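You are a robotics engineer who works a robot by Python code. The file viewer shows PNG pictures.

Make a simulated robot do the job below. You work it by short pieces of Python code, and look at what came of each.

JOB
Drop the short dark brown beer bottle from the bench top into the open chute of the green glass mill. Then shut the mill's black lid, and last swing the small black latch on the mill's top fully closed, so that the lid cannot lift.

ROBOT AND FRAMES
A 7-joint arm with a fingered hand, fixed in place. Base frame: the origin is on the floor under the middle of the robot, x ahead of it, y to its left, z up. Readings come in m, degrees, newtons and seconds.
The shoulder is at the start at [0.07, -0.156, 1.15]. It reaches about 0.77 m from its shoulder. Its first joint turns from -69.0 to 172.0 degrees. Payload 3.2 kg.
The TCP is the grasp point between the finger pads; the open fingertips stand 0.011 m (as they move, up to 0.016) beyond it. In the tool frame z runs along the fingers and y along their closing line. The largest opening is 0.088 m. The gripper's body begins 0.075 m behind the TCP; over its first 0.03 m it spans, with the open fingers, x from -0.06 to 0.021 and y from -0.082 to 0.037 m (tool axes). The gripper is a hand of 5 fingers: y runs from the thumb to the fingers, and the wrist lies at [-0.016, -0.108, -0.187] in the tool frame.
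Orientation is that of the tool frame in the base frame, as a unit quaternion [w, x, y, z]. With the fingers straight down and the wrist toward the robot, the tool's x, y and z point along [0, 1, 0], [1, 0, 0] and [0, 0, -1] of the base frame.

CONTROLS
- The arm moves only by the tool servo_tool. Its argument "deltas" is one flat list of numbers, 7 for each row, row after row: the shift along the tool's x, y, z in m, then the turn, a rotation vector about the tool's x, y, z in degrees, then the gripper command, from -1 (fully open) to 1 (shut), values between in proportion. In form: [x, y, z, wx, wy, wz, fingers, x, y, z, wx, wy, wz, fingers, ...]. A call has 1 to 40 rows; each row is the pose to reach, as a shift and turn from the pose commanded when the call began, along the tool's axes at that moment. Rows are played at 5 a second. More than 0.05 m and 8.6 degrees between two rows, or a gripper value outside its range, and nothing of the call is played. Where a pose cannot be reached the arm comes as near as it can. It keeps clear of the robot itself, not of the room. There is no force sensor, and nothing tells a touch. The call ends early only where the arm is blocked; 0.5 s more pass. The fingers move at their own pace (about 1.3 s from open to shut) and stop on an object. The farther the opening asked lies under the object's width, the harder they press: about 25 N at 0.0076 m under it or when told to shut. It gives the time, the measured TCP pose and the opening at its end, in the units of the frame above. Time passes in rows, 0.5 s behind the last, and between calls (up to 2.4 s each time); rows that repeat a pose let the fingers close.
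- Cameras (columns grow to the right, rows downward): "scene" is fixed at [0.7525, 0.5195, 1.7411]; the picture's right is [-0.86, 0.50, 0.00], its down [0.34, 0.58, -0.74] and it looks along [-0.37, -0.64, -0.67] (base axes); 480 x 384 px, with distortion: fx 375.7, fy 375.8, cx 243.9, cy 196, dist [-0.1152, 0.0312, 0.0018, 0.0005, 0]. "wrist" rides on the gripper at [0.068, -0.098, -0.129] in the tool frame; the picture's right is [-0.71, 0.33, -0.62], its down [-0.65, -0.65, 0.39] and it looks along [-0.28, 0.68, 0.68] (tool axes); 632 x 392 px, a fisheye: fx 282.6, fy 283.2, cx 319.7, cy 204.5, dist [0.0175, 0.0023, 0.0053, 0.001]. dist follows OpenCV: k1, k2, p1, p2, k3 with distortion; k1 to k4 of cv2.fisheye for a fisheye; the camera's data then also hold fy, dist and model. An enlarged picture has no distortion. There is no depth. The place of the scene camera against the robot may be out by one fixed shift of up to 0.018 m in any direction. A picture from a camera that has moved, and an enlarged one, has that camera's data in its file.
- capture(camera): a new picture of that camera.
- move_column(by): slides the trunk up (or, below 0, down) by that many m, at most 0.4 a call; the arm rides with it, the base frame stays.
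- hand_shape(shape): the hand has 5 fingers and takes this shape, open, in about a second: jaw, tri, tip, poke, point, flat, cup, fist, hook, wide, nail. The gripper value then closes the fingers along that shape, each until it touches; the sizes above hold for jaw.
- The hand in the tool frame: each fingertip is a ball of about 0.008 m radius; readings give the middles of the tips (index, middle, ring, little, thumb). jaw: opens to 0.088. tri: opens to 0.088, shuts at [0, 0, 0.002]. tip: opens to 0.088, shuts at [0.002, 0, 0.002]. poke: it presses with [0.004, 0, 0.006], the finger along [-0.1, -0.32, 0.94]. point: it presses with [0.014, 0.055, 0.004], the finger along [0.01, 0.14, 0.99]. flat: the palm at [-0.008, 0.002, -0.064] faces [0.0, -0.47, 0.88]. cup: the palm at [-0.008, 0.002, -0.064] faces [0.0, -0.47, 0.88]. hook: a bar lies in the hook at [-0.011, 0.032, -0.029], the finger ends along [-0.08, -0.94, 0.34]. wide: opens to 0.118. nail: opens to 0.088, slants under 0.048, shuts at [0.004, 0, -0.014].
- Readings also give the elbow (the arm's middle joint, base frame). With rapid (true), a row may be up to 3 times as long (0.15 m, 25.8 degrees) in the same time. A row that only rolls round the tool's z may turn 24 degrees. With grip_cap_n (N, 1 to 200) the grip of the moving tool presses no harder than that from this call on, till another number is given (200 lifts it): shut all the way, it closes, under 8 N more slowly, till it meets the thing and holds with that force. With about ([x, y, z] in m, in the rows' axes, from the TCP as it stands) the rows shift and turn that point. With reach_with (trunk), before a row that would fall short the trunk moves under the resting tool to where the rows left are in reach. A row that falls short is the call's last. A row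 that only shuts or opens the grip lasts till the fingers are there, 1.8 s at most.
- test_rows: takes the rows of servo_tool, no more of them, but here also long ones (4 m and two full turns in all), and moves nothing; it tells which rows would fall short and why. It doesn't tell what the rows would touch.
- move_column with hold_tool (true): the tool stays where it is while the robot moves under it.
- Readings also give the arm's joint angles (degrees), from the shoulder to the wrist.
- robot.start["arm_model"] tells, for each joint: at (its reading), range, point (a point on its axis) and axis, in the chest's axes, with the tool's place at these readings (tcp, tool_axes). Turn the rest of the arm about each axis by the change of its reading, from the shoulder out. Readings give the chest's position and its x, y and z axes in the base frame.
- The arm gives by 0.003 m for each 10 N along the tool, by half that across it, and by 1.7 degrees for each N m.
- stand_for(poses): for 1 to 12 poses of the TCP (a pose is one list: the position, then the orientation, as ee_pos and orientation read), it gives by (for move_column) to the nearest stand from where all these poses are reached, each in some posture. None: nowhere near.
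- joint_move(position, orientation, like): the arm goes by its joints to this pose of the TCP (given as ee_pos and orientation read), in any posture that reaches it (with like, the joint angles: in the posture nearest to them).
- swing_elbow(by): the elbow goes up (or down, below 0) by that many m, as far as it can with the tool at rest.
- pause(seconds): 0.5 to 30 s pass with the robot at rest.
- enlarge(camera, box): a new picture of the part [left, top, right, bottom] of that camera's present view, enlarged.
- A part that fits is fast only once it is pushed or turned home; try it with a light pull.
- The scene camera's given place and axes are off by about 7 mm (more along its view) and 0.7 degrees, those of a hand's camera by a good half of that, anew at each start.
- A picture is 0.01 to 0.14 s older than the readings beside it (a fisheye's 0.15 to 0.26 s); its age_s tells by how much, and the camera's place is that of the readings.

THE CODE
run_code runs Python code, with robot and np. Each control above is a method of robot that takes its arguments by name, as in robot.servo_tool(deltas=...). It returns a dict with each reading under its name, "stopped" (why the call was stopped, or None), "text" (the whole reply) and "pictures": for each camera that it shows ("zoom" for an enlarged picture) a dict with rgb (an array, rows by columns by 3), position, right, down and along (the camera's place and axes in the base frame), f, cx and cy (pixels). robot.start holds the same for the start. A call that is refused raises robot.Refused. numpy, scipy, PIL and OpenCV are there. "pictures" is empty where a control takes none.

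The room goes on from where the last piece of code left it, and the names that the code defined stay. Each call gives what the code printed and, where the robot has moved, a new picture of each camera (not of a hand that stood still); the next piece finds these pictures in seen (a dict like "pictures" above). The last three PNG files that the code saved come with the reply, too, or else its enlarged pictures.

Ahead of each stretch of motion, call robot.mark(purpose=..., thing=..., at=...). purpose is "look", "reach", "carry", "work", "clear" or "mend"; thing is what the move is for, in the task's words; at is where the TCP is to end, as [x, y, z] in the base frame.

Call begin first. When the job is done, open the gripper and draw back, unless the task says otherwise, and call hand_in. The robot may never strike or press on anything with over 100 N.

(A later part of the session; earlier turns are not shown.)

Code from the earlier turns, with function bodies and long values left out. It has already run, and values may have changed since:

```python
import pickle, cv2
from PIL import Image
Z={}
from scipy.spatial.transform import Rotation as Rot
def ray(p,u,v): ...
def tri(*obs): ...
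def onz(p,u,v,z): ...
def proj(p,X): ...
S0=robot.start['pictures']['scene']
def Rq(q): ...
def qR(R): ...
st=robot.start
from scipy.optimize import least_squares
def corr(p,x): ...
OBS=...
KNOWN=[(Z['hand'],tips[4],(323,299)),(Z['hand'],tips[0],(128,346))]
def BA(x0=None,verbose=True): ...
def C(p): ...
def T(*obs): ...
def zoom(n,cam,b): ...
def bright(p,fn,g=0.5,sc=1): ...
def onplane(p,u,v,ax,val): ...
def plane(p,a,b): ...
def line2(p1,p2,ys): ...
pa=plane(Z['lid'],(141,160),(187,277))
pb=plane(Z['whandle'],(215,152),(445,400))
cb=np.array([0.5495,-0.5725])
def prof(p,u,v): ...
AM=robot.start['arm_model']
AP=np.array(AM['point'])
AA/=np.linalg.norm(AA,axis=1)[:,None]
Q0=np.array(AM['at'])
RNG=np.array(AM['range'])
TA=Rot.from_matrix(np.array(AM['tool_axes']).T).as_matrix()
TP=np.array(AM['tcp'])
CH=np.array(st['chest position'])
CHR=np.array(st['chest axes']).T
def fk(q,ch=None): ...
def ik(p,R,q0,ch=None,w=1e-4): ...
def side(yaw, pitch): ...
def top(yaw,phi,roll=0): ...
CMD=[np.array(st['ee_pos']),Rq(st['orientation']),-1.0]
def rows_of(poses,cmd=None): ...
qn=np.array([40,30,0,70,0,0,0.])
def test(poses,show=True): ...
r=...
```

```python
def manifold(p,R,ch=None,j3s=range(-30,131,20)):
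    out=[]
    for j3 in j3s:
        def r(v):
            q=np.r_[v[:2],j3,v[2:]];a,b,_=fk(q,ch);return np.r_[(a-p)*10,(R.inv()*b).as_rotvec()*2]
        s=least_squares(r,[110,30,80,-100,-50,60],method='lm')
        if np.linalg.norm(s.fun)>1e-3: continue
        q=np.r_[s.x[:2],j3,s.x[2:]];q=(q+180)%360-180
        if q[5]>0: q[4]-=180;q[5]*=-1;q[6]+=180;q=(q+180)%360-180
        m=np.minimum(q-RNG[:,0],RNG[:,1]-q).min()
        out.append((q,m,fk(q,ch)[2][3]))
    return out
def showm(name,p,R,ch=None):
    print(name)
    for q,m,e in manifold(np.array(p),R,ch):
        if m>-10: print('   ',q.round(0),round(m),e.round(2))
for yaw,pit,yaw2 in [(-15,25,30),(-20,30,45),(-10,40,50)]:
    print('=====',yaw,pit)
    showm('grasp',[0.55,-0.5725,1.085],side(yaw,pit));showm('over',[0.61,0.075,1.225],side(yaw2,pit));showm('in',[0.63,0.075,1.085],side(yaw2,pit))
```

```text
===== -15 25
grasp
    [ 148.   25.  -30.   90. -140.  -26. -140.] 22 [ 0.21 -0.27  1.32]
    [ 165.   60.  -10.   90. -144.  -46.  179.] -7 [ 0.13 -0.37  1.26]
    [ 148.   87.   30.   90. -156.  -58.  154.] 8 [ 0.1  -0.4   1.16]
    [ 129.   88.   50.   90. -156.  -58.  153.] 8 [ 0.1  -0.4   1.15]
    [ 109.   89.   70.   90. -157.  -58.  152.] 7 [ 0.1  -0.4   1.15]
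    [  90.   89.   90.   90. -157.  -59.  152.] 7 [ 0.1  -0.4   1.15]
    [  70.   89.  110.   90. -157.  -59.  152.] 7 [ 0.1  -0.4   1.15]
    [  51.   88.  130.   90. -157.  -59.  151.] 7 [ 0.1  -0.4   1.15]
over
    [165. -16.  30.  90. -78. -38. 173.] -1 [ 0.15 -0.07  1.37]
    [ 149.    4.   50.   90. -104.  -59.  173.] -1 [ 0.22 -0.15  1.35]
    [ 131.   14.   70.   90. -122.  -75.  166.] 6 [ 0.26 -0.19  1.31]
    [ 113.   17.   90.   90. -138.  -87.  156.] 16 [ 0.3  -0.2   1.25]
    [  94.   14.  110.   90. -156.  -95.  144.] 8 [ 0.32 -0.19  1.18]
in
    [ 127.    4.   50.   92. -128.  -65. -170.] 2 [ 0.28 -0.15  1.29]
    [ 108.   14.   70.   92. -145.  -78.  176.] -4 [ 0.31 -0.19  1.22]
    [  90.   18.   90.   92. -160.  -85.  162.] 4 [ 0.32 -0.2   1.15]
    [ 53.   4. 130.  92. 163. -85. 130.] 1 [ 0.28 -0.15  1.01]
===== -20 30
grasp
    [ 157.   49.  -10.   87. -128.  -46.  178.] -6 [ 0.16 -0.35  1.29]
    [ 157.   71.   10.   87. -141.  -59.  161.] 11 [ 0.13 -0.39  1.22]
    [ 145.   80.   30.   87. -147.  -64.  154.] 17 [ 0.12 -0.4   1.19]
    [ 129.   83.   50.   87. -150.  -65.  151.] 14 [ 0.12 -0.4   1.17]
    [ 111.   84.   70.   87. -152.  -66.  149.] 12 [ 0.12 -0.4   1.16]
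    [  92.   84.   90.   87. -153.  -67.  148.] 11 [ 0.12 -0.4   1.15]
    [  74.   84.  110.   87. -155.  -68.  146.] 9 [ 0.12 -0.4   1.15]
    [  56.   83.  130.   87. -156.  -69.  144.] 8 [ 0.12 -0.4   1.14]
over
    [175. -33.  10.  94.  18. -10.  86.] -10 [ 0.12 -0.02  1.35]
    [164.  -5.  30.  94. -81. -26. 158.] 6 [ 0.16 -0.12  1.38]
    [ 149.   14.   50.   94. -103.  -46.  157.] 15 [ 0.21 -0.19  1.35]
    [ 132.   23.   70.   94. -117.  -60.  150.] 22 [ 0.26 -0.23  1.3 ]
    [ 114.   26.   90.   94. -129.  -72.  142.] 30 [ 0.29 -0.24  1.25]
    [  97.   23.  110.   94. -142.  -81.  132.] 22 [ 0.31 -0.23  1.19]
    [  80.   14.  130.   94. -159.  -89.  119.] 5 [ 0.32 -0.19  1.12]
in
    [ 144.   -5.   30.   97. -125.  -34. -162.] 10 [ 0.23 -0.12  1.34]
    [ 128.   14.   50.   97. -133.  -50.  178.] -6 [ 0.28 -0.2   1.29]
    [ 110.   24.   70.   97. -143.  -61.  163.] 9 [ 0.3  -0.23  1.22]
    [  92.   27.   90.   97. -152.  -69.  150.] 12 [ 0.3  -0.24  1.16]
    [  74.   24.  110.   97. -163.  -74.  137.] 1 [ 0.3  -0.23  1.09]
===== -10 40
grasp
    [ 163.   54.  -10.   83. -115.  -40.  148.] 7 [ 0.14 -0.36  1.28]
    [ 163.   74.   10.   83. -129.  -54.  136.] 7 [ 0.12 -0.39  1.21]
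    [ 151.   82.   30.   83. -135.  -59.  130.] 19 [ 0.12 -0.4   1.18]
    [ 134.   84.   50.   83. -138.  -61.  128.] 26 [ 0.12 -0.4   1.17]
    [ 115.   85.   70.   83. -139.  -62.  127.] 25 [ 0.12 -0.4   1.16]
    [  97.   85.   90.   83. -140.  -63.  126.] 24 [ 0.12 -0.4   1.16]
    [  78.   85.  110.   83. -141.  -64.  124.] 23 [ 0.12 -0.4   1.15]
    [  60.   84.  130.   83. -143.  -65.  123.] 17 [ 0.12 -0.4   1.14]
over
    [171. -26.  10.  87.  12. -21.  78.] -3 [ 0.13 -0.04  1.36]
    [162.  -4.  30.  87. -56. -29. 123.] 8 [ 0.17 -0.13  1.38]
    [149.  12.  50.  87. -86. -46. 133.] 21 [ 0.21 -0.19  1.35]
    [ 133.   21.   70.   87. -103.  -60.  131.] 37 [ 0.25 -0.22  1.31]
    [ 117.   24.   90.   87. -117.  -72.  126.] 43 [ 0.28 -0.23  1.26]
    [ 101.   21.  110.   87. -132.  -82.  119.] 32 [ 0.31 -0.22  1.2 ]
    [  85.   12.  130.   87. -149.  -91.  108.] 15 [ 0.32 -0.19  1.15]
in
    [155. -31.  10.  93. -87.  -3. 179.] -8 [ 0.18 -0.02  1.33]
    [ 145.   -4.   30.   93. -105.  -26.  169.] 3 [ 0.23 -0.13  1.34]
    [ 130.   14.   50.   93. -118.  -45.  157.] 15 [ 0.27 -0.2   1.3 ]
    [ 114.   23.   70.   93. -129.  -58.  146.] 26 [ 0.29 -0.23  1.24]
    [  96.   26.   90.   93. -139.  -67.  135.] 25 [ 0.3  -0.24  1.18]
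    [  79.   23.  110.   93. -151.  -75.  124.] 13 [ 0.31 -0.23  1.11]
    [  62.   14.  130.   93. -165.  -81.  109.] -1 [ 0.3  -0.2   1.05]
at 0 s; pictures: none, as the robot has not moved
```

```python
for yaw,pit,yaw2 in [(5,62,60)]:
    print('=====',yaw,pit)
    showm('grasp',[0.55,-0.5725,1.09],side(yaw,pit));showm('lift',[0.54,-0.53,1.19],side(yaw,pit));showm('over',[0.60,0.075,1.225],side(yaw2,pit));showm('in',[0.63,0.075,1.06],side(yaw2,pit))
showm('lid0',[0.69,-0.02,1.275],top(0,55));showm('lid0 pre',[0.665,-0.02,1.32],top(0,55));showm('lid30',[0.565,-0.02,1.16],top(0,65));showm('lid1',[0.52,-0.02,1.025],top(0,80))
showm('latch0',[0.49,0.19,1.047],top(0,90,0));showm('latch0',[0.49,0.19,1.047],top(0,90,30));showm('latch1',[0.51,0.172,1.047],top(-90,90,30));showm('latch1',[0.51,0.172,1.047],top(-90,90,45))
print(top(0,90,30).as_matrix())
```

```text
===== 5 62
grasp
    [146.  28. -30.  65. -24. -30.  69.] 24 [ 0.21 -0.29  1.31]
    [153.  45. -10.  65. -65. -40.  87.] 17 [ 0.17 -0.33  1.29]
    [ 146.   68.   30.   65. -103.  -59.   90.] 24 [ 0.15 -0.38  1.23]
    [ 134.   73.   50.   65. -112.  -64.   88.] 36 [ 0.15 -0.39  1.2 ]
    [ 120.   75.   70.   65. -118.  -68.   87.] 46 [ 0.15 -0.39  1.19]
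    [ 105.   76.   90.   65. -123.  -70.   85.] 41 [ 0.16 -0.39  1.17]
    [  90.   75.  110.   65. -128.  -73.   83.] 36 [ 0.16 -0.39  1.16]
    [  75.   73.  130.   65. -134.  -76.   80.] 17 [ 0.17 -0.39  1.14]
lift
    [157.  20. -30.  66. -24. -42.  69.] 13 [ 0.18 -0.26  1.35]
    [164.  36. -10.  66. -59. -51.  84.] 6 [ 0.15 -0.31  1.33]
    [157.  61.  30.  66. -99. -72.  88.] 13 [ 0.14 -0.37  1.26]
    [ 146.   67.   50.   66. -110.  -78.   86.] 24 [ 0.15 -0.38  1.24]
    [ 133.   70.   70.   66. -117.  -82.   85.] 33 [ 0.16 -0.38  1.22]
    [ 119.   71.   90.   66. -124.  -86.   82.] 29 [ 0.17 -0.38  1.2 ]
    [ 105.   70.  110.   66. -131.  -89.   80.] 26 [ 0.18 -0.38  1.19]
    [  91.   67.  130.   66. -140.  -92.   77.] 17 [ 0.19 -0.38  1.17]
over
    [162. -22.  10.  68.   3. -46.  63.] 1 [ 0.17 -0.06  1.36]
    [156.  -7.  30.  68. -32. -50.  80.] 14 [ 0.19 -0.11  1.36]
    [146.   4.  50.  68. -61. -59.  91.] 24 [ 0.22 -0.15  1.35]
    [134.  11.  70.  68. -82. -70.  95.] 34 [ 0.26 -0.18  1.32]
    [ 121.   14.   90.   68. -101.  -81.   95.] 34 [ 0.28 -0.19  1.28]
    [ 108.   11.  110.   68. -119.  -91.   91.] 24 [ 0.3  -0.18  1.24]
    [  96.    4.  130.   68. -140. -100.   84.] 15 [ 0.32 -0.15  1.19]
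in
    [147. -26.  10.  78.  -9. -22.  75.] -3 [ 0.21 -0.04  1.32]
    [140.  -6.  30.  78. -61. -32. 106.] 17 [ 0.25 -0.11  1.32]
    [128.   8.  50.  78. -88. -47. 112.] 31 [ 0.28 -0.17  1.29]
    [ 114.   16.   70.   78. -106.  -61.  110.] 39 [ 0.3  -0.2   1.24]
    [  99.   18.   90.   78. -122.  -72.  105.] 41 [ 0.31 -0.21  1.19]
    [  84.   16.  110.   78. -137.  -81.   97.] 27 [ 0.32 -0.2   1.13]
    [  70.    8.  130.   78. -155.  -88.   86.] 9 [ 0.31 -0.17  1.08]
lid0
    [155. -10.  10.  68. -37. -19.  44.] 13 [ 0.2  -0.11  1.36]
    [150.   4.  30.  68. -75. -30.  62.] 20 [ 0.22 -0.16  1.35]
    [141.  15.  50.  68. -96. -41.  63.] 29 [ 0.24 -0.2   1.33]
    [ 129.   21.   70.   68. -112.  -51.   60.] 41 [ 0.26 -0.22  1.3 ]
    [ 117.   23.   90.   68. -125.  -60.   54.] 39 [ 0.28 -0.23  1.26]
    [ 105.   21.  110.   68. -138.  -67.   47.] 26 [ 0.3  -0.22  1.22]
    [  93.   15.  130.   68. -153.  -73.   38.] 11 [ 0.31 -0.2   1.18]
lid0 pre
    [161. -10.  10.  67. -26. -24.  34.] 9 [ 0.18 -0.11  1.37]
    [156.   4.  30.  67. -64. -33.  53.] 14 [ 0.2  -0.16  1.37]
    [147.  15.  50.  67. -88. -44.  57.] 23 [ 0.22 -0.2   1.35]
    [ 135.   21.   70.   67. -105.  -54.   55.] 35 [ 0.25 -0.22  1.32]
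    [ 123.   23.   90.   67. -119.  -63.   51.] 45 [ 0.27 -0.23  1.28]
    [ 111.   21.  110.   67. -134.  -71.   45.] 30 [ 0.29 -0.22  1.25]
    [ 100.   15.  130.   67. -149.  -77.   37.] 15 [ 0.31 -0.2   1.21]
lid30
    [180. -23.  10. 110.  18.  -5.   8.] -10 [ 0.1  -0.05  1.38]
    [ 150.   32.   50.  110. -109.  -53.   85.] 20 [ 0.2  -0.27  1.33]
    [ 131.   40.   70.  110. -119.  -66.   79.] 34 [ 0.23 -0.3   1.28]
    [ 113.   43.   90.  110. -127.  -76.   72.] 34 [ 0.26 -0.3   1.23]
    [  94.   40.  110.  110. -136.  -85.   64.] 28 [ 0.28 -0.3   1.17]
    [  76.   32.  130.  110. -149.  -93.   53.] 15 [ 0.29 -0.27  1.11]
lid1
    [ 156.   13.   30.  118. -100.  -33.   99.] 14 [ 0.19 -0.2   1.36]
    [ 137.   35.   50.  118. -112.  -55.   90.] 26 [ 0.23 -0.28  1.3 ]
    [ 117.   44.   70.  118. -121.  -69.   83.] 26 [ 0.25 -0.31  1.23]
    [  97.   46.   90.  118. -128.  -79.   76.] 26 [ 0.26 -0.32  1.18]
    [  78.   44.  110.  118. -137.  -87.   68.] 26 [ 0.27 -0.31  1.12]
    [  58.   35.  130.  118. -149.  -96.   56.] 15 [ 0.26 -0.28  1.05]
latch0
    [145. -16.  50.  79. -59. -52.  79.] 7 [ 0.22 -0.06  1.33]
    [125.  -5.  70.  79. -89. -70.  85.] 18 [ 0.28 -0.11  1.28]
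    [ 105.   -2.   90.   79. -112.  -87.   82.] 21 [ 0.31 -0.12  1.21]
    [  85.   -5.  110.   79. -136. -101.   72.] 14 [ 0.32 -0.11  1.14]
    [  65.  -17.  130.   79. -168. -109.   55.] -4 [ 0.29 -0.06  1.07]
latch0
    [164. -24.  30. 101.  44.  -9.  10.] -1 [ 0.15 -0.04  1.36]
    [141.   4.  50. 101. -88. -26. 113.] 27 [ 0.24 -0.15  1.33]
    [ 120.   16.   70.  101. -106.  -46.  109.] 39 [ 0.29 -0.2   1.27]
    [  99.   20.   90.  101. -118.  -62.  101.] 43 [ 0.31 -0.21  1.19]
    [  78.   16.  110.  101. -132.  -76.   91.] 32 [ 0.31 -0.2   1.11]
    [  57.    4.  130.  101. -151.  -89.   75.] 13 [ 0.29 -0.15  1.03]
latch1
latch1
    [ 109.  -32.   70.   48. -106. -108.  176.] -9 [ 0.26 -0.    1.21]
    [  93.  -29.   90.   48. -137. -118.  169.] -6 [ 0.27 -0.01  1.16]
    [  78.  -32.  110.   48. -173. -123.  157.] -9 [ 0.27 -0.    1.12]
[[-0.     1.     0.   ]
 [ 0.866 -0.     0.5  ]
 [ 0.5    0.    -0.866]]
at 0 s; pictures: none, as the robot has not moved
```

```python
from scipy.interpolate import PchipInterpolator, CubicSpline
def path(wps,v=0.042,w=7.5,ramp_in=2.0,ramp_out=2.5,start=None,kind='pchip'):
    wps=[tuple(start or CMD)]+list(wps)
    P=np.array([np.array(a[0],float) for a in wps]);G=np.array([a[2] for a in wps],float)
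    Q=np.array([a[1].as_quat() for a in wps])
    for i in range(1,len(Q)):
        if Q[i]@Q[i-1]<0:Q[i]*=-1
    d=[max(np.linalg.norm(P[i+1]-P[i])/v,np.degrees((wps[i][1].inv()*wps[i+1][1]).magnitude())/w,1e-3) for i in range(len(P)-1)]
    s=np.r_[0,np.cumsum(d)];ss=np.linspace(0,s[-1],1500)
    I=PchipInterpolator if kind=='pchip' else (lambda a,b:CubicSpline(a,b,bc_type='natural'))
    fp,fq,fg=I(s,P),I(s,Q),PchipInterpolator(s,G)
    pp=fp(ss);rr=Rot.from_quat(fq(ss))
    c=np.r_[0,np.cumsum(np.maximum(np.linalg.norm(np.diff(pp,axis=0),axis=1)/v,np.degrees((rr[:-1].inv()*rr[1:]).magnitude())/w)+1e-9)]
    n=int(np.ceil(c[-1]+(ramp_in+ramp_out)/2));t=np.linspace(0,n,2000)
    vel=np.minimum(1,np.minimum(t/max(ramp_in,1e-6),(n-t)/max(ramp_out,1e-6)));u=np.r_[0,np.cumsum((vel[1:]+vel[:-1])/2)];u=u/u[-1]*c[-1]
    sk=np.interp(np.interp(np.arange(1,n+1),t,u),c,ss)
    return [(fp(a),Rot.from_quat(fq(a)),float(fg(a))) for a in sk]
LAST=None
def go(poses,**kw):
    global CMD,LAST
    r=robot.servo_tool(deltas=rows_of(poses),**kw);LAST=r
    p,R,g=poses[-1];CMD=[np.array(p,float),R,g]
    e=np.array(r['ee_pos'])-CMD[0];a=np.degrees((R.inv()*Rq(r['orientation'])).as_rotvec())
    print('t',r['t'],'stopped',r['stopped'],'pos',r['ee_pos'],'err',e,a.round(2),'gap',r['finger_gap'],'q',r['joint angles'],'elbow',r['elbow'],'chest',r['chest position'])
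    if r['stopped']: print(r['text'])
    return r
def gcmd(gap): return 1-2*gap/0.088
RG=side(5,58);zg=RG.apply([0,0,1.]);PG=np.array([0.5495,-0.5725,1.078])-0.0008*np.array([1,0,0])
PRE=PG-0.09*zg
mid=Rot.concatenate([CMD[1],RG]).mean([0.4,0.6])
poses=path([([0.43,-0.42,1.30],mid,-0.85),(PRE,RG,gcmd(0.072))],kind='cubic')
print(len(poses));r=test(poses)
if r.get('every row is in reach') is not None or 'every row is in reach' in r['text']:
    robot.mark(purpose='reach',thing='short dark brown beer bottle',at=[float(x) for x in PG])
    r=go(poses);print(r['text'])
```

```text
16
every row is in reach
fingertips at the last pose, as now bent (base frame): [[0.513, -0.626, 1.162], [0.499, -0.629, 1.148], [0.482, -0.63, 1.142], [0.456, -0.628, 1.148], [0.498, -0.525, 1.154]]
t 4.5 stopped None pos [0.5009, -0.5772, 1.1562] err [-0.0003 -0.0005  0.0019] [-0.19  0.07 -0.18] gap 0.0709 q [139.9, 83.8, 64.4, 75.3, -120.9, -76.4, 82.8] elbow [0.113, -0.3998, 1.1838] chest [0.0002, -0.0022, 1.1485]
t: 4.5
ee_pos: [0.5009, -0.5772, 1.1562]
orientation: [-0.01, 0.96, 0.043, 0.276]
finger_gap: 0.0709
shape: jaw
fingertips: [[0.0076, 0.0385, 0.0019], [-0.0102, 0.0439, 0.0027], [-0.0269, 0.0405, 0.0019], [-0.0449, 0.0408, -0.0169], [-0.0007, -0.0452, 0.0025]]
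joint angles: [139.9, 83.8, 64.4, 75.3, -120.9, -76.4, 82.8]
elbow: [0.113, -0.3998, 1.1838]
joints allow a turn about the tool's z of: [40.0, -100.0]
trunk travel left (down, up): [-0.775, 0.065]
chest position: [0.0002, -0.0022, 1.1485]
chest axes: [[1.0, 0.0, -0.0003], [0.0, 1.0, 0.0022], [0.0003, -0.0022, 1.0]]
at 5 s; pictures: scene, wrist
```

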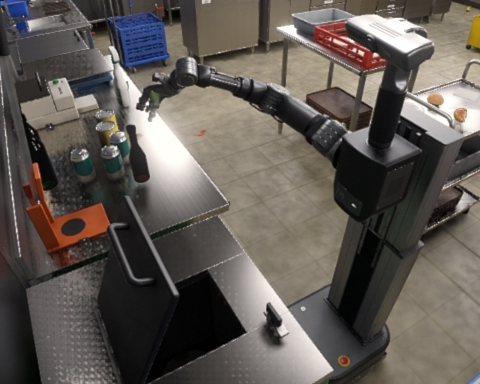

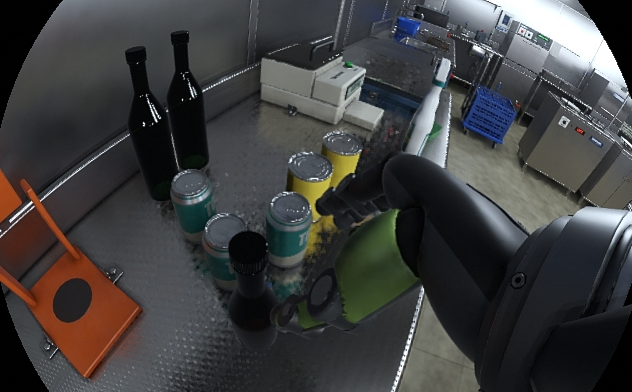

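```python
W1=seen['wrist'];W1['cam']='wrist'
p=zoom('w1b','wrist',[195,220,335,360])
pts=np.array([[0.5495,-0.5725,1.1246],[0.5495,-0.5725,1.078],[0.5495,-0.5725,0.9074]])
print(proj(C(p),pts))
def tipsw(r): return np.array(r['ee_pos'])+Rq(r['orientation']).apply(r['fingertips'])
def overlay(p,pts,fn,g=0.55,sc=1,lines=()):
    im=(255*(p['rgb']/255.)**g).astype(np.uint8)
    if sc!=1: im=cv2.resize(im,None,fx=sc,fy=sc,interpolation=cv2.INTER_CUBIC)
    im=np.ascontiguousarray(im)
    for u,v in (proj(C(p),np.array(pts)) if len(pts) else []): cv2.circle(im,(int(round((u+.5)*sc-.5)),int(round((v+.5)*sc-.5))),2,(255,0,0),-1)
    for L in lines:
        uv=(proj(C(p),np.array(L))+.5)*sc-.5;cv2.polylines(im,[np.round(uv*16).astype(np.int32)],False,(255,255,0),1,cv2.LINE_AA,4)
    Image.fromarray(im).save(fn)
a=np.linspace(0,2*np.pi,40)
circ=lambda c,r:np.array(c)+r*np.c_[np.cos(a),np.sin(a),0*a]
overlay(p,np.r_[pts,tipsw(LAST)],'a.png',lines=[circ(pts[0],0.016),circ(pts[2],0.0295)])
p=zoom('s1b','scene',[110,70,200,190])
overlay(p,np.r_[pts,tipsw(LAST)],'b.png',sc=2)
```

```text
[[291.1161 123.8356]
 [297.057  239.1785]
 [309.3326 477.5131]]
at 5 s; pictures: a.png, b.png
```

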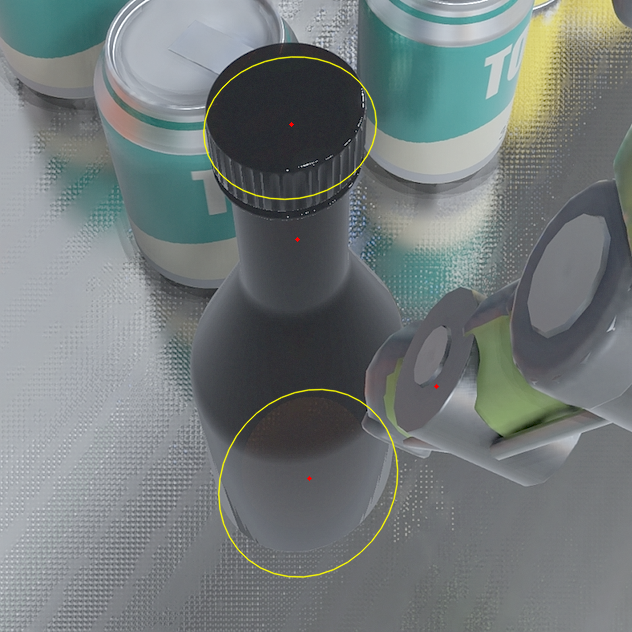

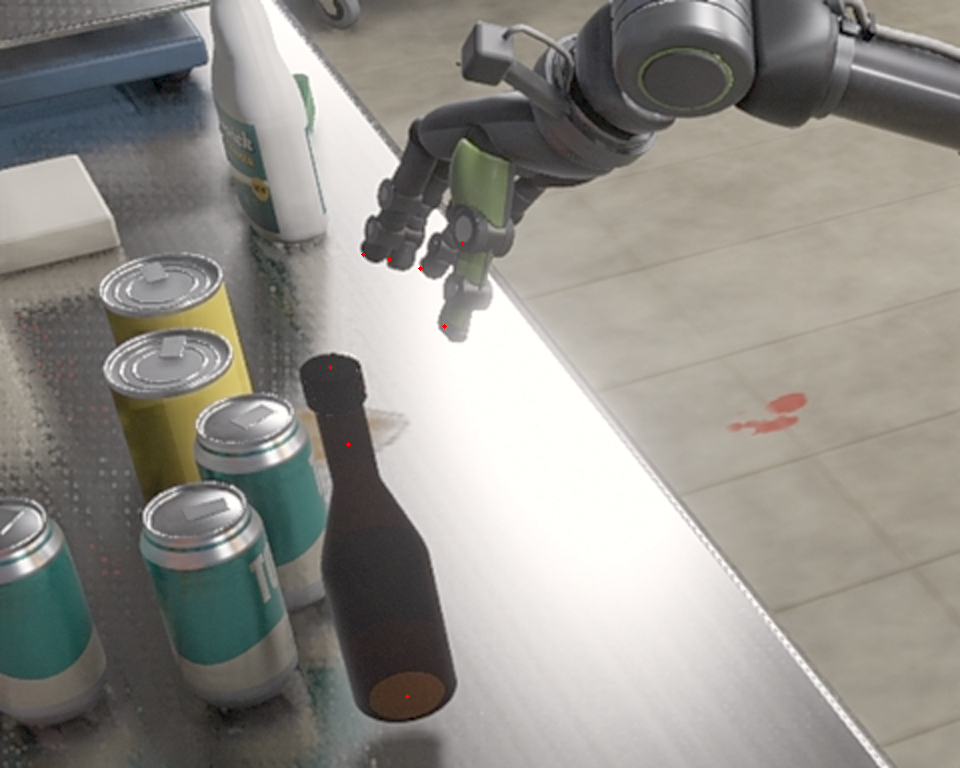

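```python
t1=tipsw(LAST)
KNOWN+= [(Z['s1b'],t1[4],(454/2,324/2)),(Z['s1b'],t1[0],(374/2,249/2)),(Z['s1b'],t1[1],(400/2,256/2))]
OBS['cap']+=[(Z['w1b'],286,107)]
OBS['canB']=[(Z['bottle'],87,177),(Z['w1b'],197,47)]
OBS['canA']+=[(W1,289,208)]
OBS['y1']+=[(W1,310,166)]
OBS['y2']+=[(W1,342,142)]
CX,D=BA()
print(T((Z['w1b'],286,107),(Z['wbottle'],364,220)))
p=Z['w1b']
cap=D['cap'];overlay(p,[cap],'a.png',lines=[circ(cap,0.015),circ([cap[0],cap[1],D['base'][2]],0.0295)])
```

```text
scene [ 0.0012 -0.0103 -0.0103] [ 0.0714 -0.5233  0.0089] wrist [ 0.0003 -0.0006 -0.0016] [ 0.2447  0.2236 -0.0917] 6.629641642695912
chuteNL [0.5524 0.1762 1.0031] [0.0001, 0.0001]
seamF [0.4435 0.1767 1.0031] [0.0001, 0.0001]
chuteNR [ 0.5527 -0.0228  1.003 ] [0.001, 0.001]
lidTL [0.6877 0.203  1.2839] [0.0002, 0.0002]
lidTR [ 0.6878 -0.0481  1.284 ] [0.0001, 0.0001]
barE [0.4828 0.2302 1.028 ] [0.0001, 0.0001]
barR [0.5027 0.1627 1.028 ] [0.0001, 0.0001]
finL [0.4927 0.2103 1.0562] [0.0002, 0.0002]
finR [0.4927 0.1631 1.0566] [0.0001, 0.0001]
cap [ 0.555  -0.578   1.1215] [0.0008, 0.0012, 0.0008]
base [ 0.5561 -0.5773  0.9027] [0.0006, 0.0006]
canA [ 0.5838 -0.7139  1.0235] [0.0017, 0.001, 0.001]
y1 [ 0.6035 -0.8229  1.0128] [0.0002, 0.0006, 0.0006]
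y2 [ 0.5847 -0.9243  1.0127] [0.0008, 0.0006, 0.0013]
canB [ 0.6314 -0.6369  1.0227] [0.0002, 0.0002]
(array([ 0.5551, -0.5773,  1.1224]), [0.0009, 0.0009])
at 5 s; pictures: a.png
```

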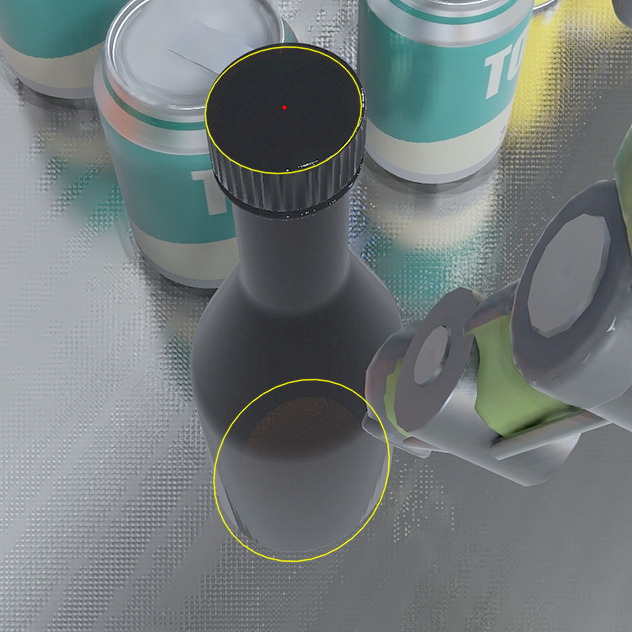

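```python
PG=np.array([0.5550,-0.5773,1.0755])
robot.mark(purpose='reach',thing='short dark brown beer bottle',at=[float(x) for x in PG])
poses=path([(PG,RG,gcmd(0.056))],v=0.026,ramp_in=1.5,ramp_out=3)
poses+=[(PG,RG,1.0)]
print(len(poses))
r=go(poses);print(r['fingertips'])
p=zoom('w2b','wrist',[180,170,400,390]);overlay(p,tipsw(r),'a.png')
p=zoom('s2b','scene',[105,95,195,190]);overlay(p,tipsw(r),'b.png',sc=2)
```

```text
7
t 8.4 stopped None pos [0.5563, -0.5766, 1.0777] err [0.0013 0.0007 0.0022] [-0.19  0.07 -0.18] gap 0.024 q [128.0, 75.9, 56.7, 67.1, -115.9, -60.7, 91.6] elbow [0.1474, -0.3912, 1.1895] chest [0.0006, -0.0025, 1.1485]
[[0.008, 0.0214, 0.0033], [-0.0116, 0.02, 0.0038], [-0.027, 0.0179, 0.0005], [-0.0439, 0.0206, -0.0111], [-0.0006, -0.0146, 0.0014]]
at 8 s; pictures: scene, wrist, a.png, b.png
```

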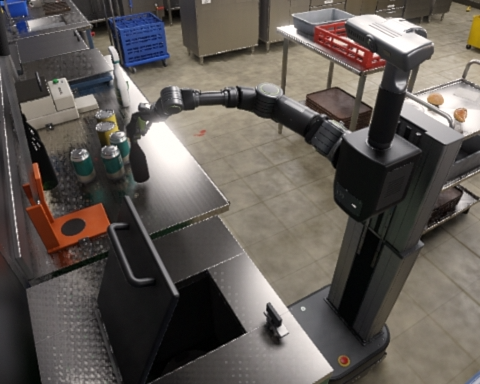

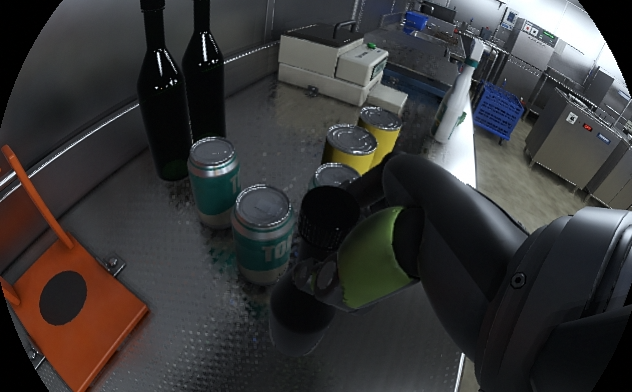

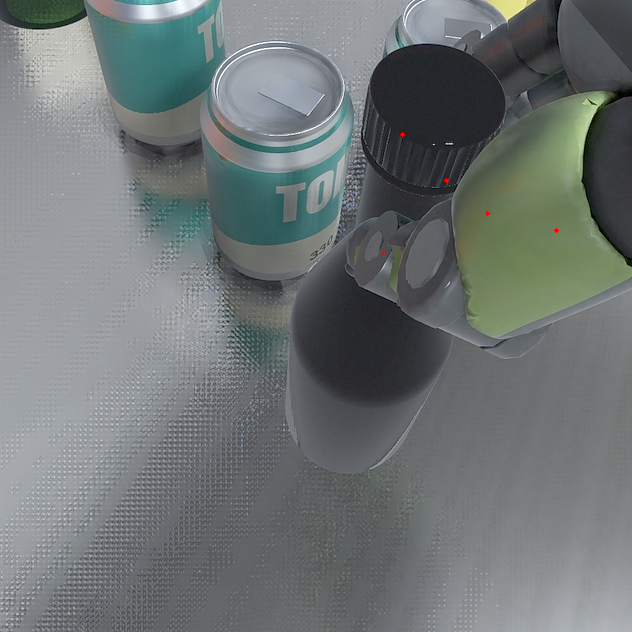

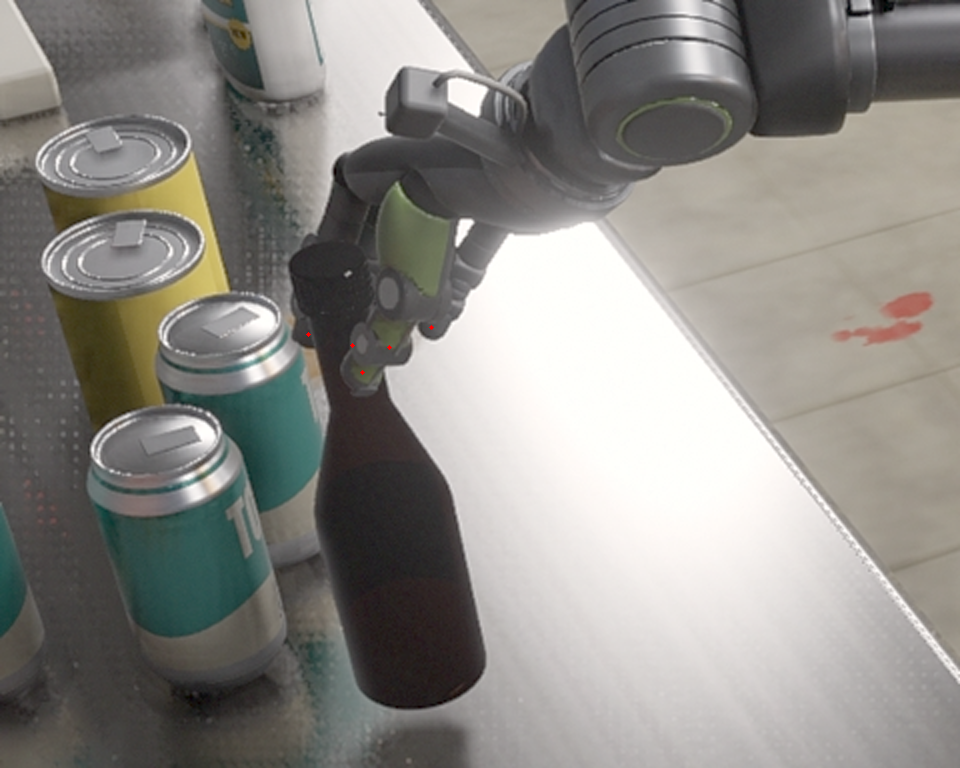

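```python
RO=side(58,58);PO=np.array([0.608,0.077,1.222])
poses=path([(PG+[-0.003,0.003,0.06],RG,1),([0.545,-0.47,1.205],side(12,58),1),([0.555,-0.22,1.232],side(36,58),1),(PO,RO,1)],v=0.038,ramp_in=4,ramp_out=5)
print(len(poses));print(np.array([p[0] for p in poses]).round(3));r=test(poses)
if 'every row is in reach' in r['text']:
    robot.mark(purpose='carry',thing='short dark brown beer bottle',at=[0.635,0.077,1.06])
    r=go(poses);print(r['fingertips'])
    p=zoom('s3b','scene',[110,130,300,350]);overlay(p,tipsw(r),'b.png',sc=2)
```

```text
25
[[ 0.555 -0.577  1.08 ]
 [ 0.554 -0.577  1.094]
 [ 0.553 -0.576  1.116]
 [ 0.551 -0.57   1.147]
 [ 0.548 -0.545  1.173]
 [ 0.546 -0.513  1.19 ]
 [ 0.545 -0.479  1.203]
 [ 0.545 -0.443  1.21 ]
 [ 0.546 -0.407  1.217]
 [ 0.547 -0.372  1.222]
 [ 0.549 -0.335  1.226]
 [ 0.55  -0.299  1.229]
 [ 0.552 -0.263  1.231]
 [ 0.555 -0.227  1.232]
 [ 0.557 -0.19   1.232]
 [ 0.561 -0.154  1.232]
 [ 0.566 -0.118  1.232]
 [ 0.572 -0.082  1.231]
 [ 0.579 -0.047  1.23 ]
 [ 0.587 -0.011  1.229]
 [ 0.594  0.021  1.227]
 [ 0.6    0.045  1.225]
 [ 0.604  0.063  1.223]
 [ 0.607  0.073  1.222]
 [ 0.608  0.077  1.222]]
every row is in reach
fingertips at the last pose, as now bent (base frame): [[0.63, 0.073, 1.224], [0.621, 0.06, 1.214], [0.611, 0.048, 1.208], [0.602, 0.029, 1.21], [0.596, 0.085, 1.222]]
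t 13.9 stopped None pos [0.6101, 0.08, 1.2223] err [0.0021 0.003  0.0003] [ 0.09 -0.09  0.04] gap 0.0222 q [127.4, 13.4, 78.9, 68.5, -93.0, -72.2, 100.2] elbow [0.2711, -0.1839, 1.2969] chest [0.0019, -0.0008, 1.1497]
[[0.008, 0.0214, 0.0033], [-0.0109, 0.0188, 0.0034], [-0.027, 0.0179, 0.0005], [-0.0439, 0.0206, -0.0111], [-0.0006, -0.0146, 0.0014]]
at 14 s; pictures: scene, wrist, b.png
```

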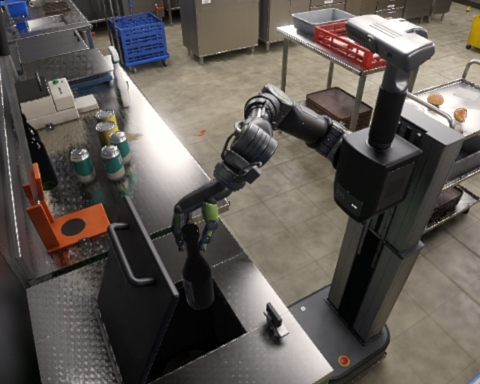

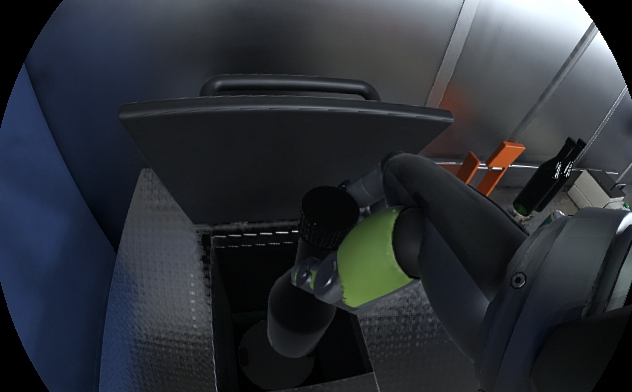

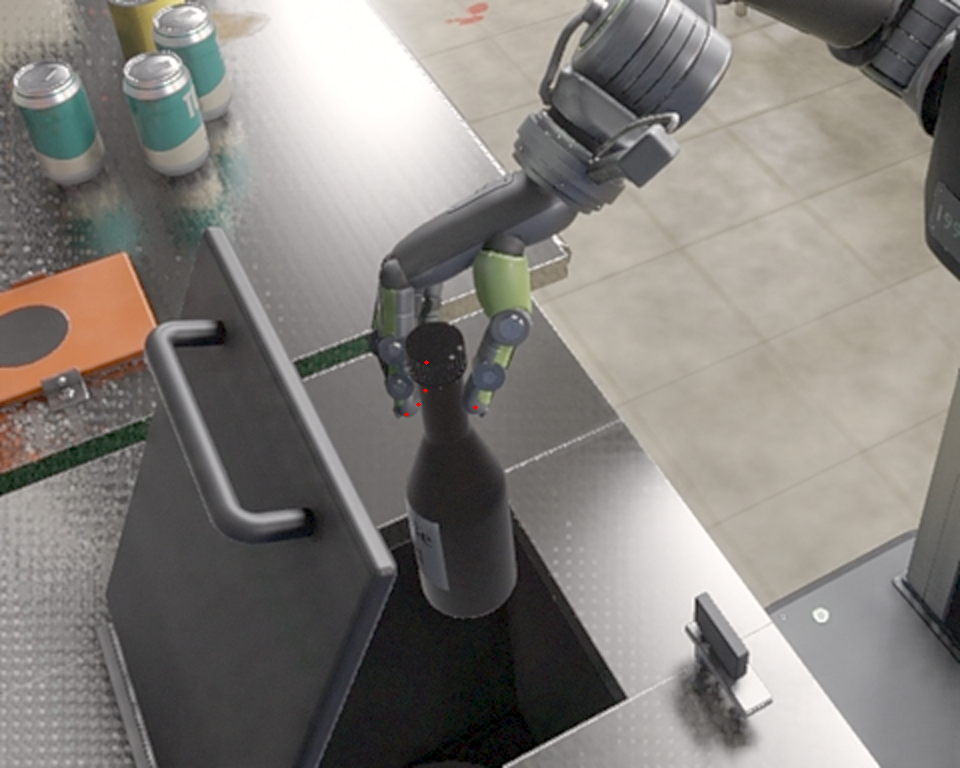

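```python
W3=seen['wrist'];W3['cam']='wrist'
bright(zoom('w3L','wrist',[105,50,255,200]),'a.png',0.6)
bright(zoom('w3R','wrist',[320,50,470,200]),'b.png',0.6)
zoom('w3C','wrist',[180,190,400,392])
PD=np.array([0.640,0.075,1.05])
poses=path([([0.622,0.076,1.13],RO,1),(PD,RO,1)],v=0.036,ramp_in=2.5,ramp_out=3.5)
poses+=[(PD,RO,gcmd(0.06))]
r=test(poses)
if 'every row is in reach' in r['text']:
    r=go(poses);print(r['fingertips'])
    p=zoom('s4b','scene',[130,250,270,384]);bright(p,'c.png',0.45,2)
```

```text
every row is in reach
fingertips at the last pose, as now bent (base frame): [[0.663, 0.071, 1.052], [0.653, 0.059, 1.042], [0.644, 0.046, 1.036], [0.634, 0.027, 1.038], [0.628, 0.083, 1.05]]
t 17.9 stopped None pos [0.6427, 0.0743, 1.0512] err [ 0.0027 -0.0007  0.0012] [-0.02  0.1   0.01] gap 0.0597 q [113.5, 15.9, 67.9, 78.5, -109.1, -56.9, 116.3] elbow [0.2994, -0.1971, 1.2376] chest [0.0005, -0.0011, 1.149]
[[0.0079, 0.0374, 0.0014], [-0.0105, 0.0374, 0.0026], [-0.0264, 0.0381, 0.0007], [-0.0452, 0.0371, -0.0149], [-0.0002, -0.0397, 0.002]]
at 18 s; pictures: scene, wrist, a.png, b.png, c.png
```

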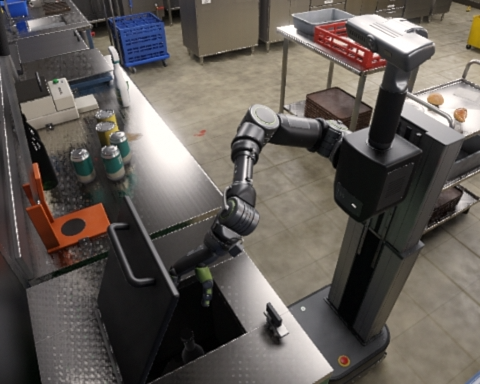

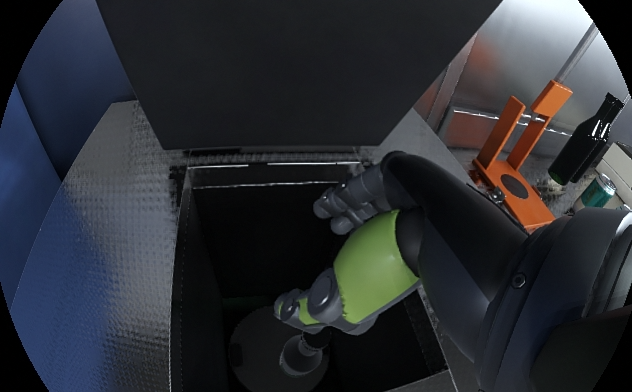

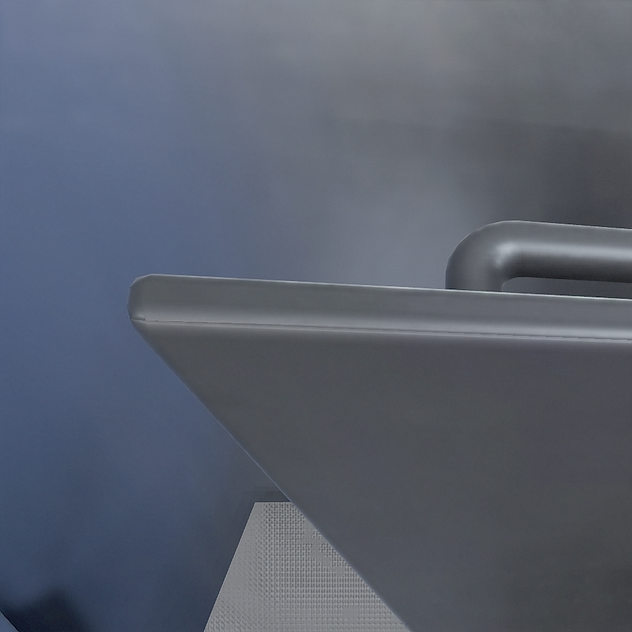

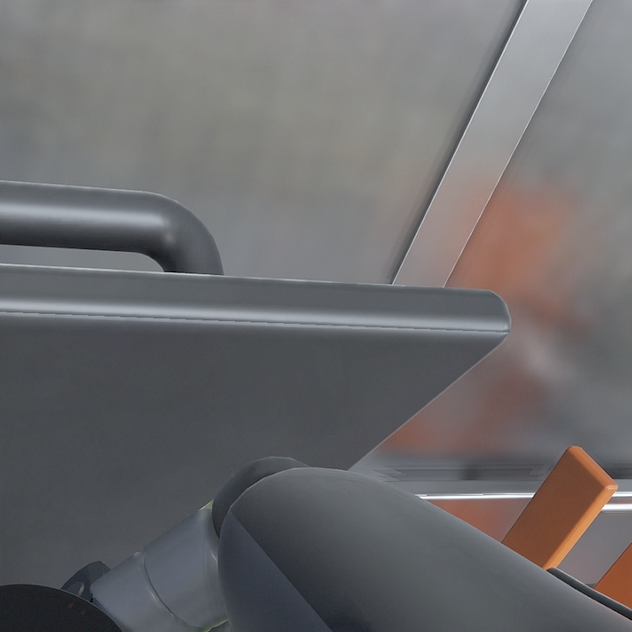

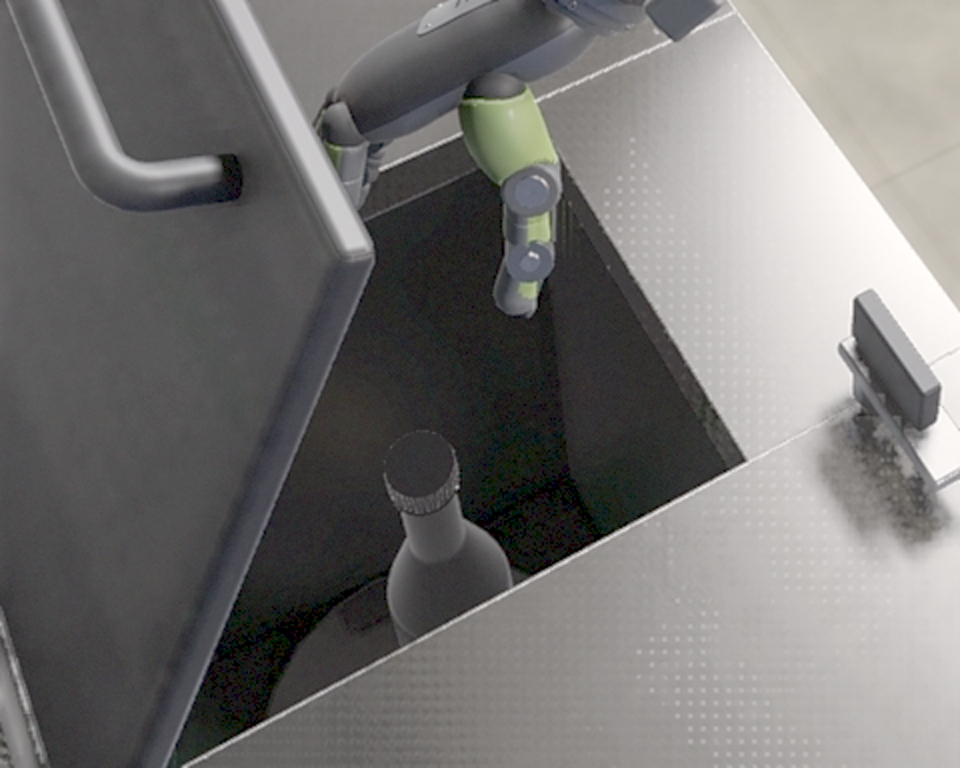

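```python
W4=seen['wrist'];W4['cam']='wrist'
p=zoom('w4H','wrist',[140,100,240,200]);bright(p,'a.png',0.5)
t4=tipsw(LAST)
KNOWN+=[(Z['s4b'],t4[4],(516/2,294/2))]
print(proj(C(Z['s4b']),t4[4])*2)
OBS['lidTL']+=[(Z['w3L'],138,298)];OBS['lidTR']+=[(Z['w3R'],502,311)]
OBS['lidTL'][0]=(Z['s4b'],354/2,251/2)
OBS['chuteFL']=[(Z['whinge'],173,114),(W4,188,167),(W3,212,236)]
CX,D=BA()
print('bottle top',onplane(Z['s4b'],211,231,1,0.075))
```

```text
[[517.2355 303.8511]]
scene [ 0.0001 -0.0079 -0.016 ] [ 0.1137 -0.417   0.0516] wrist [ 0.0022 -0.0012 -0.0027] [ 0.178   0.0771 -0.0541] 8.628728987706952
chuteNL [0.5537 0.1786 1.0006] [0.0001, 0.0001]
seamF [0.4441 0.1793 1.0006] [0.0001, 0.0001]
chuteNR [ 0.5537 -0.022   1.0005] [0.0013, 0.0013]
lidTL [0.6899 0.2049 1.284 ] [0.0006, 0.0002, 0.0005]
lidTR [ 0.6901 -0.0478  1.2838] [0.0005, 0.0003, 0.0005]
barE [0.4838 0.2332 1.0257] [0.0001, 0.0001]
barR [0.5038 0.1651 1.0256] [0.0, 0.0]
finL [0.4938 0.213  1.0541] [0.0003, 0.0003]
finR [0.4937 0.1655 1.0544] [0.0, 0.0]
cap [ 0.5548 -0.5793  1.1204] [0.0008, 0.0014, 0.001]
base [ 0.556  -0.5788  0.9006] [0.0005, 0.0005]
canA [ 0.5838 -0.7157  1.022 ] [0.0017, 0.0011, 0.001]
y1 [ 0.6035 -0.8251  1.0115] [0.0002, 0.0005, 0.0007]
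y2 [ 0.5845 -0.9261  1.0119] [0.0006, 0.0009, 0.0015]
canB [ 0.6318 -0.638   1.0215] [0.0002, 0.0002]
chuteFL [0.7958 0.1783 0.9997] [0.0003, 0.0002, 0.0005]
bottle top [0.6553 0.075  0.9274]
at 19 s; pictures: a.png
```

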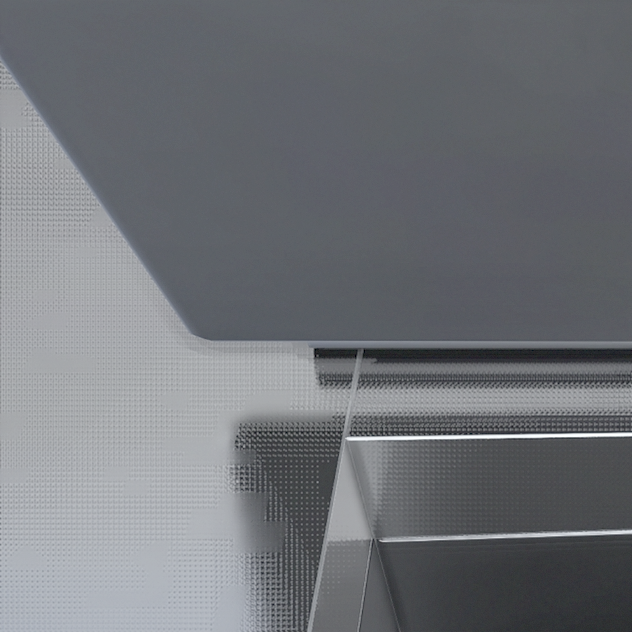

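```python
yL,yR=0.2045,-0.0475
def xz(pl1,pl2,y=0.078): return line2(pl1,pl2,[y])[0][[0,2]]
# bottom under-edge
b1=plane(Z['w4H'],(215,340),(630,341));b2=plane(Z['whinge'],(200,88),(520,380))
print('under bottom edge',xz(b1,b2), 'corner',onplane(Z['w4H'],200,339,1,yL),onplane(Z['whinge'],536,392,1,yR))
print('side edge under',onplane(Z['w4H'],0,58,1,yL),onplane(Z['w4H'],190,331,1,yL),onplane(Z['w3L'],135,327,1,yL),onplane(Z['w3L'],410,631,1,yL))
print('end face',onplane(Z['w3L'],130,283,1,yL),onplane(Z['w3L'],131,318,1,yL),onplane(Z['w3R'],508,300,1,yR),onplane(Z['w3R'],510,332,1,yR))
print('outer R side',onplane(Z['lid'],177,40,1,yR),onplane(Z['lid'],86,372,1,yR),onplane(Z['chute'],28,134,1,yR))
print('under L side (scene)',onplane(Z['s4b'],374/2,266/2,1,yL),onplane(Z['s4b'],172/2,766/2,1,yL))
print('rod',onplane(Z['chute'],28,157,1,-0.034),onplane(Z['w4H'],316,349,1,0.19),onplane(Z['w4H'],316,349,2,1.0))
pa=plane(Z['lid'],(141,160),(187,277));pb=plane(Z['whandle'],(215,152),(445,400));pc=plane(Z['w3R'],(0,213),(130,221))
print('bar',xz(pa,pb),xz(pa,pc))
print('posts',onplane(Z['w3L'],446,285,0,0.722),onplane(Z['w3L'],503,288,0,0.722),onplane(Z['w3R'],164,268,0,0.722),onplane(Z['w3R'],222,272,0,0.722))
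bright(zoom('shinge','scene',[88,295,148,384]),'a.png',0.5,2)
bright(zoom('sedge','scene',[130,255,190,315]),'b.png',0.5,2)
```

```text
under bottom edge [0.8118 1.0118] corner [0.805  0.2045 1.0172] [ 0.8304 -0.0475  0.9953]
side edge under [0.7668 0.2045 1.0941] [0.8012 0.2045 1.0218] [0.6829 0.2045 1.2815] [0.7716 0.2045 1.091 ]
end face [0.6884 0.2045 1.2876] [0.6831 0.2045 1.2833] [ 0.6901 -0.0475  1.2867] [ 0.6847 -0.0475  1.2821]
outer R side [ 0.6947 -0.0475  1.2837] [ 0.8201 -0.0475  1.0197] [ 0.8207 -0.0475  1.0175]
under L side (scene) [0.6859 0.2045 1.2742] [0.7832 0.2045 1.0635]
rod [ 0.8268 -0.034   1.0067] [0.8306 0.19   0.9959] [0.825  0.1885 1.    ]
bar [0.7402 1.2768] [0.7402 1.2767]
posts [0.722  0.154  1.2745] [0.722  0.1407 1.2746] [0.722  0.0203 1.2745] [0.722  0.0052 1.2743]
at 19 s; pictures: a.png, b.png
```

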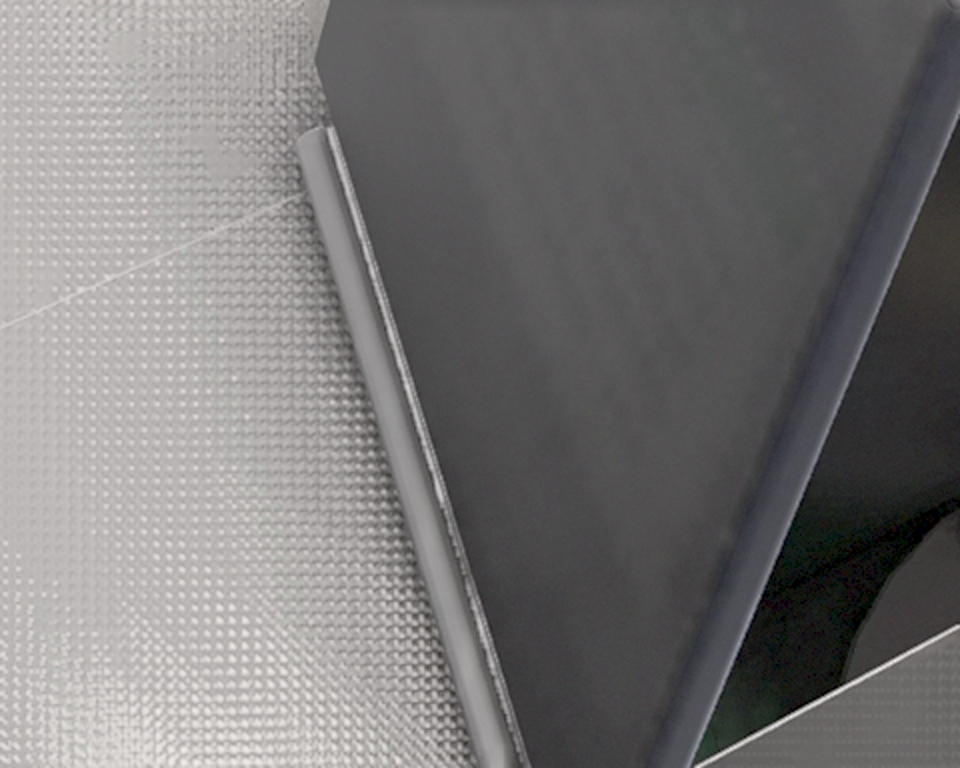

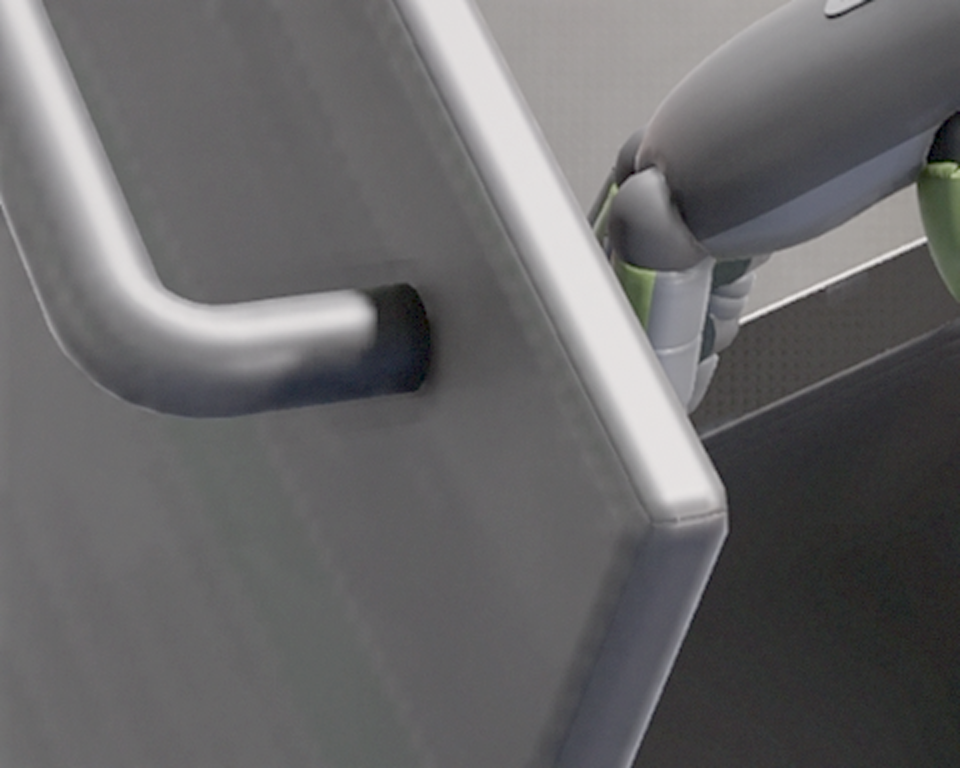

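```python
def totool(X,r): return Rq(r['orientation']).inv().apply(np.array(X)-np.array(r['ee_pos']))
def ontoolx(p,u,v,r,xv):
    o,d=ray(C(p),u,v);R=Rq(r['orientation']);o=R.inv().apply(o-np.array(r['ee_pos']));d=R.inv().apply(d);return o+d*(xv-o[0])/d[0]
for n,uv,xv in [('thumb tip',(323,299),0),('thumb ip',(337,264),0.01),('thumb mp',(333,197),0.013),('thumb base',(305,105),-0.003),('idx tip',(128,346),0.009),('idx dip',(146,324),0.019),('idx pip',(162,273),0.02),('idx mcp',(180,170),0.01)]:
    print(n,ontoolx(Z['hand'],*uv,st,xv))
r3=dict(ee_pos=[0.6101,0.08,1.2223],orientation=qR(RO))
for n,uv,xv in [('thumb tip',(476,403),0),('thumb ip',(489,376),0.01),('thumb mp',(512,327),0.013),('thumb base',(505,248),-0.003),('idx tip',(404,408),0.009),('idx dip',(399,386),0.019),('idx pip',(393,350),0.02),('idx mcp',(392,272),0.01)]:
    print(n,ontoolx(Z['s3b'],uv[0]/2,uv[1]/2,r3,xv))
```

```text
thumb tip [ 0.     -0.0514  0.0032]
thumb ip [ 0.01   -0.0514 -0.0157]
thumb mp [ 0.013  -0.0461 -0.0459]
thumb base [-0.003  -0.0414 -0.079 ]
idx tip [ 0.009   0.0504 -0.0016]
idx dip [ 0.019   0.0469 -0.0139]
idx pip [ 0.02    0.0394 -0.0338]
idx mcp [ 0.01    0.0248 -0.0686]
thumb tip [ 0.     -0.0147  0.0016]
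thumb ip [ 0.01   -0.0233 -0.0168]
thumb mp [ 0.013 -0.036 -0.045]
thumb base [-0.003  -0.0303 -0.0846]
idx tip [0.009  0.0232 0.0026]
idx dip [ 0.019   0.0236 -0.0128]
idx pip [ 0.02    0.0263 -0.0328]
idx mcp [ 0.01    0.0283 -0.0728]
at 19 s; pictures: none, as the robot has not moved
```

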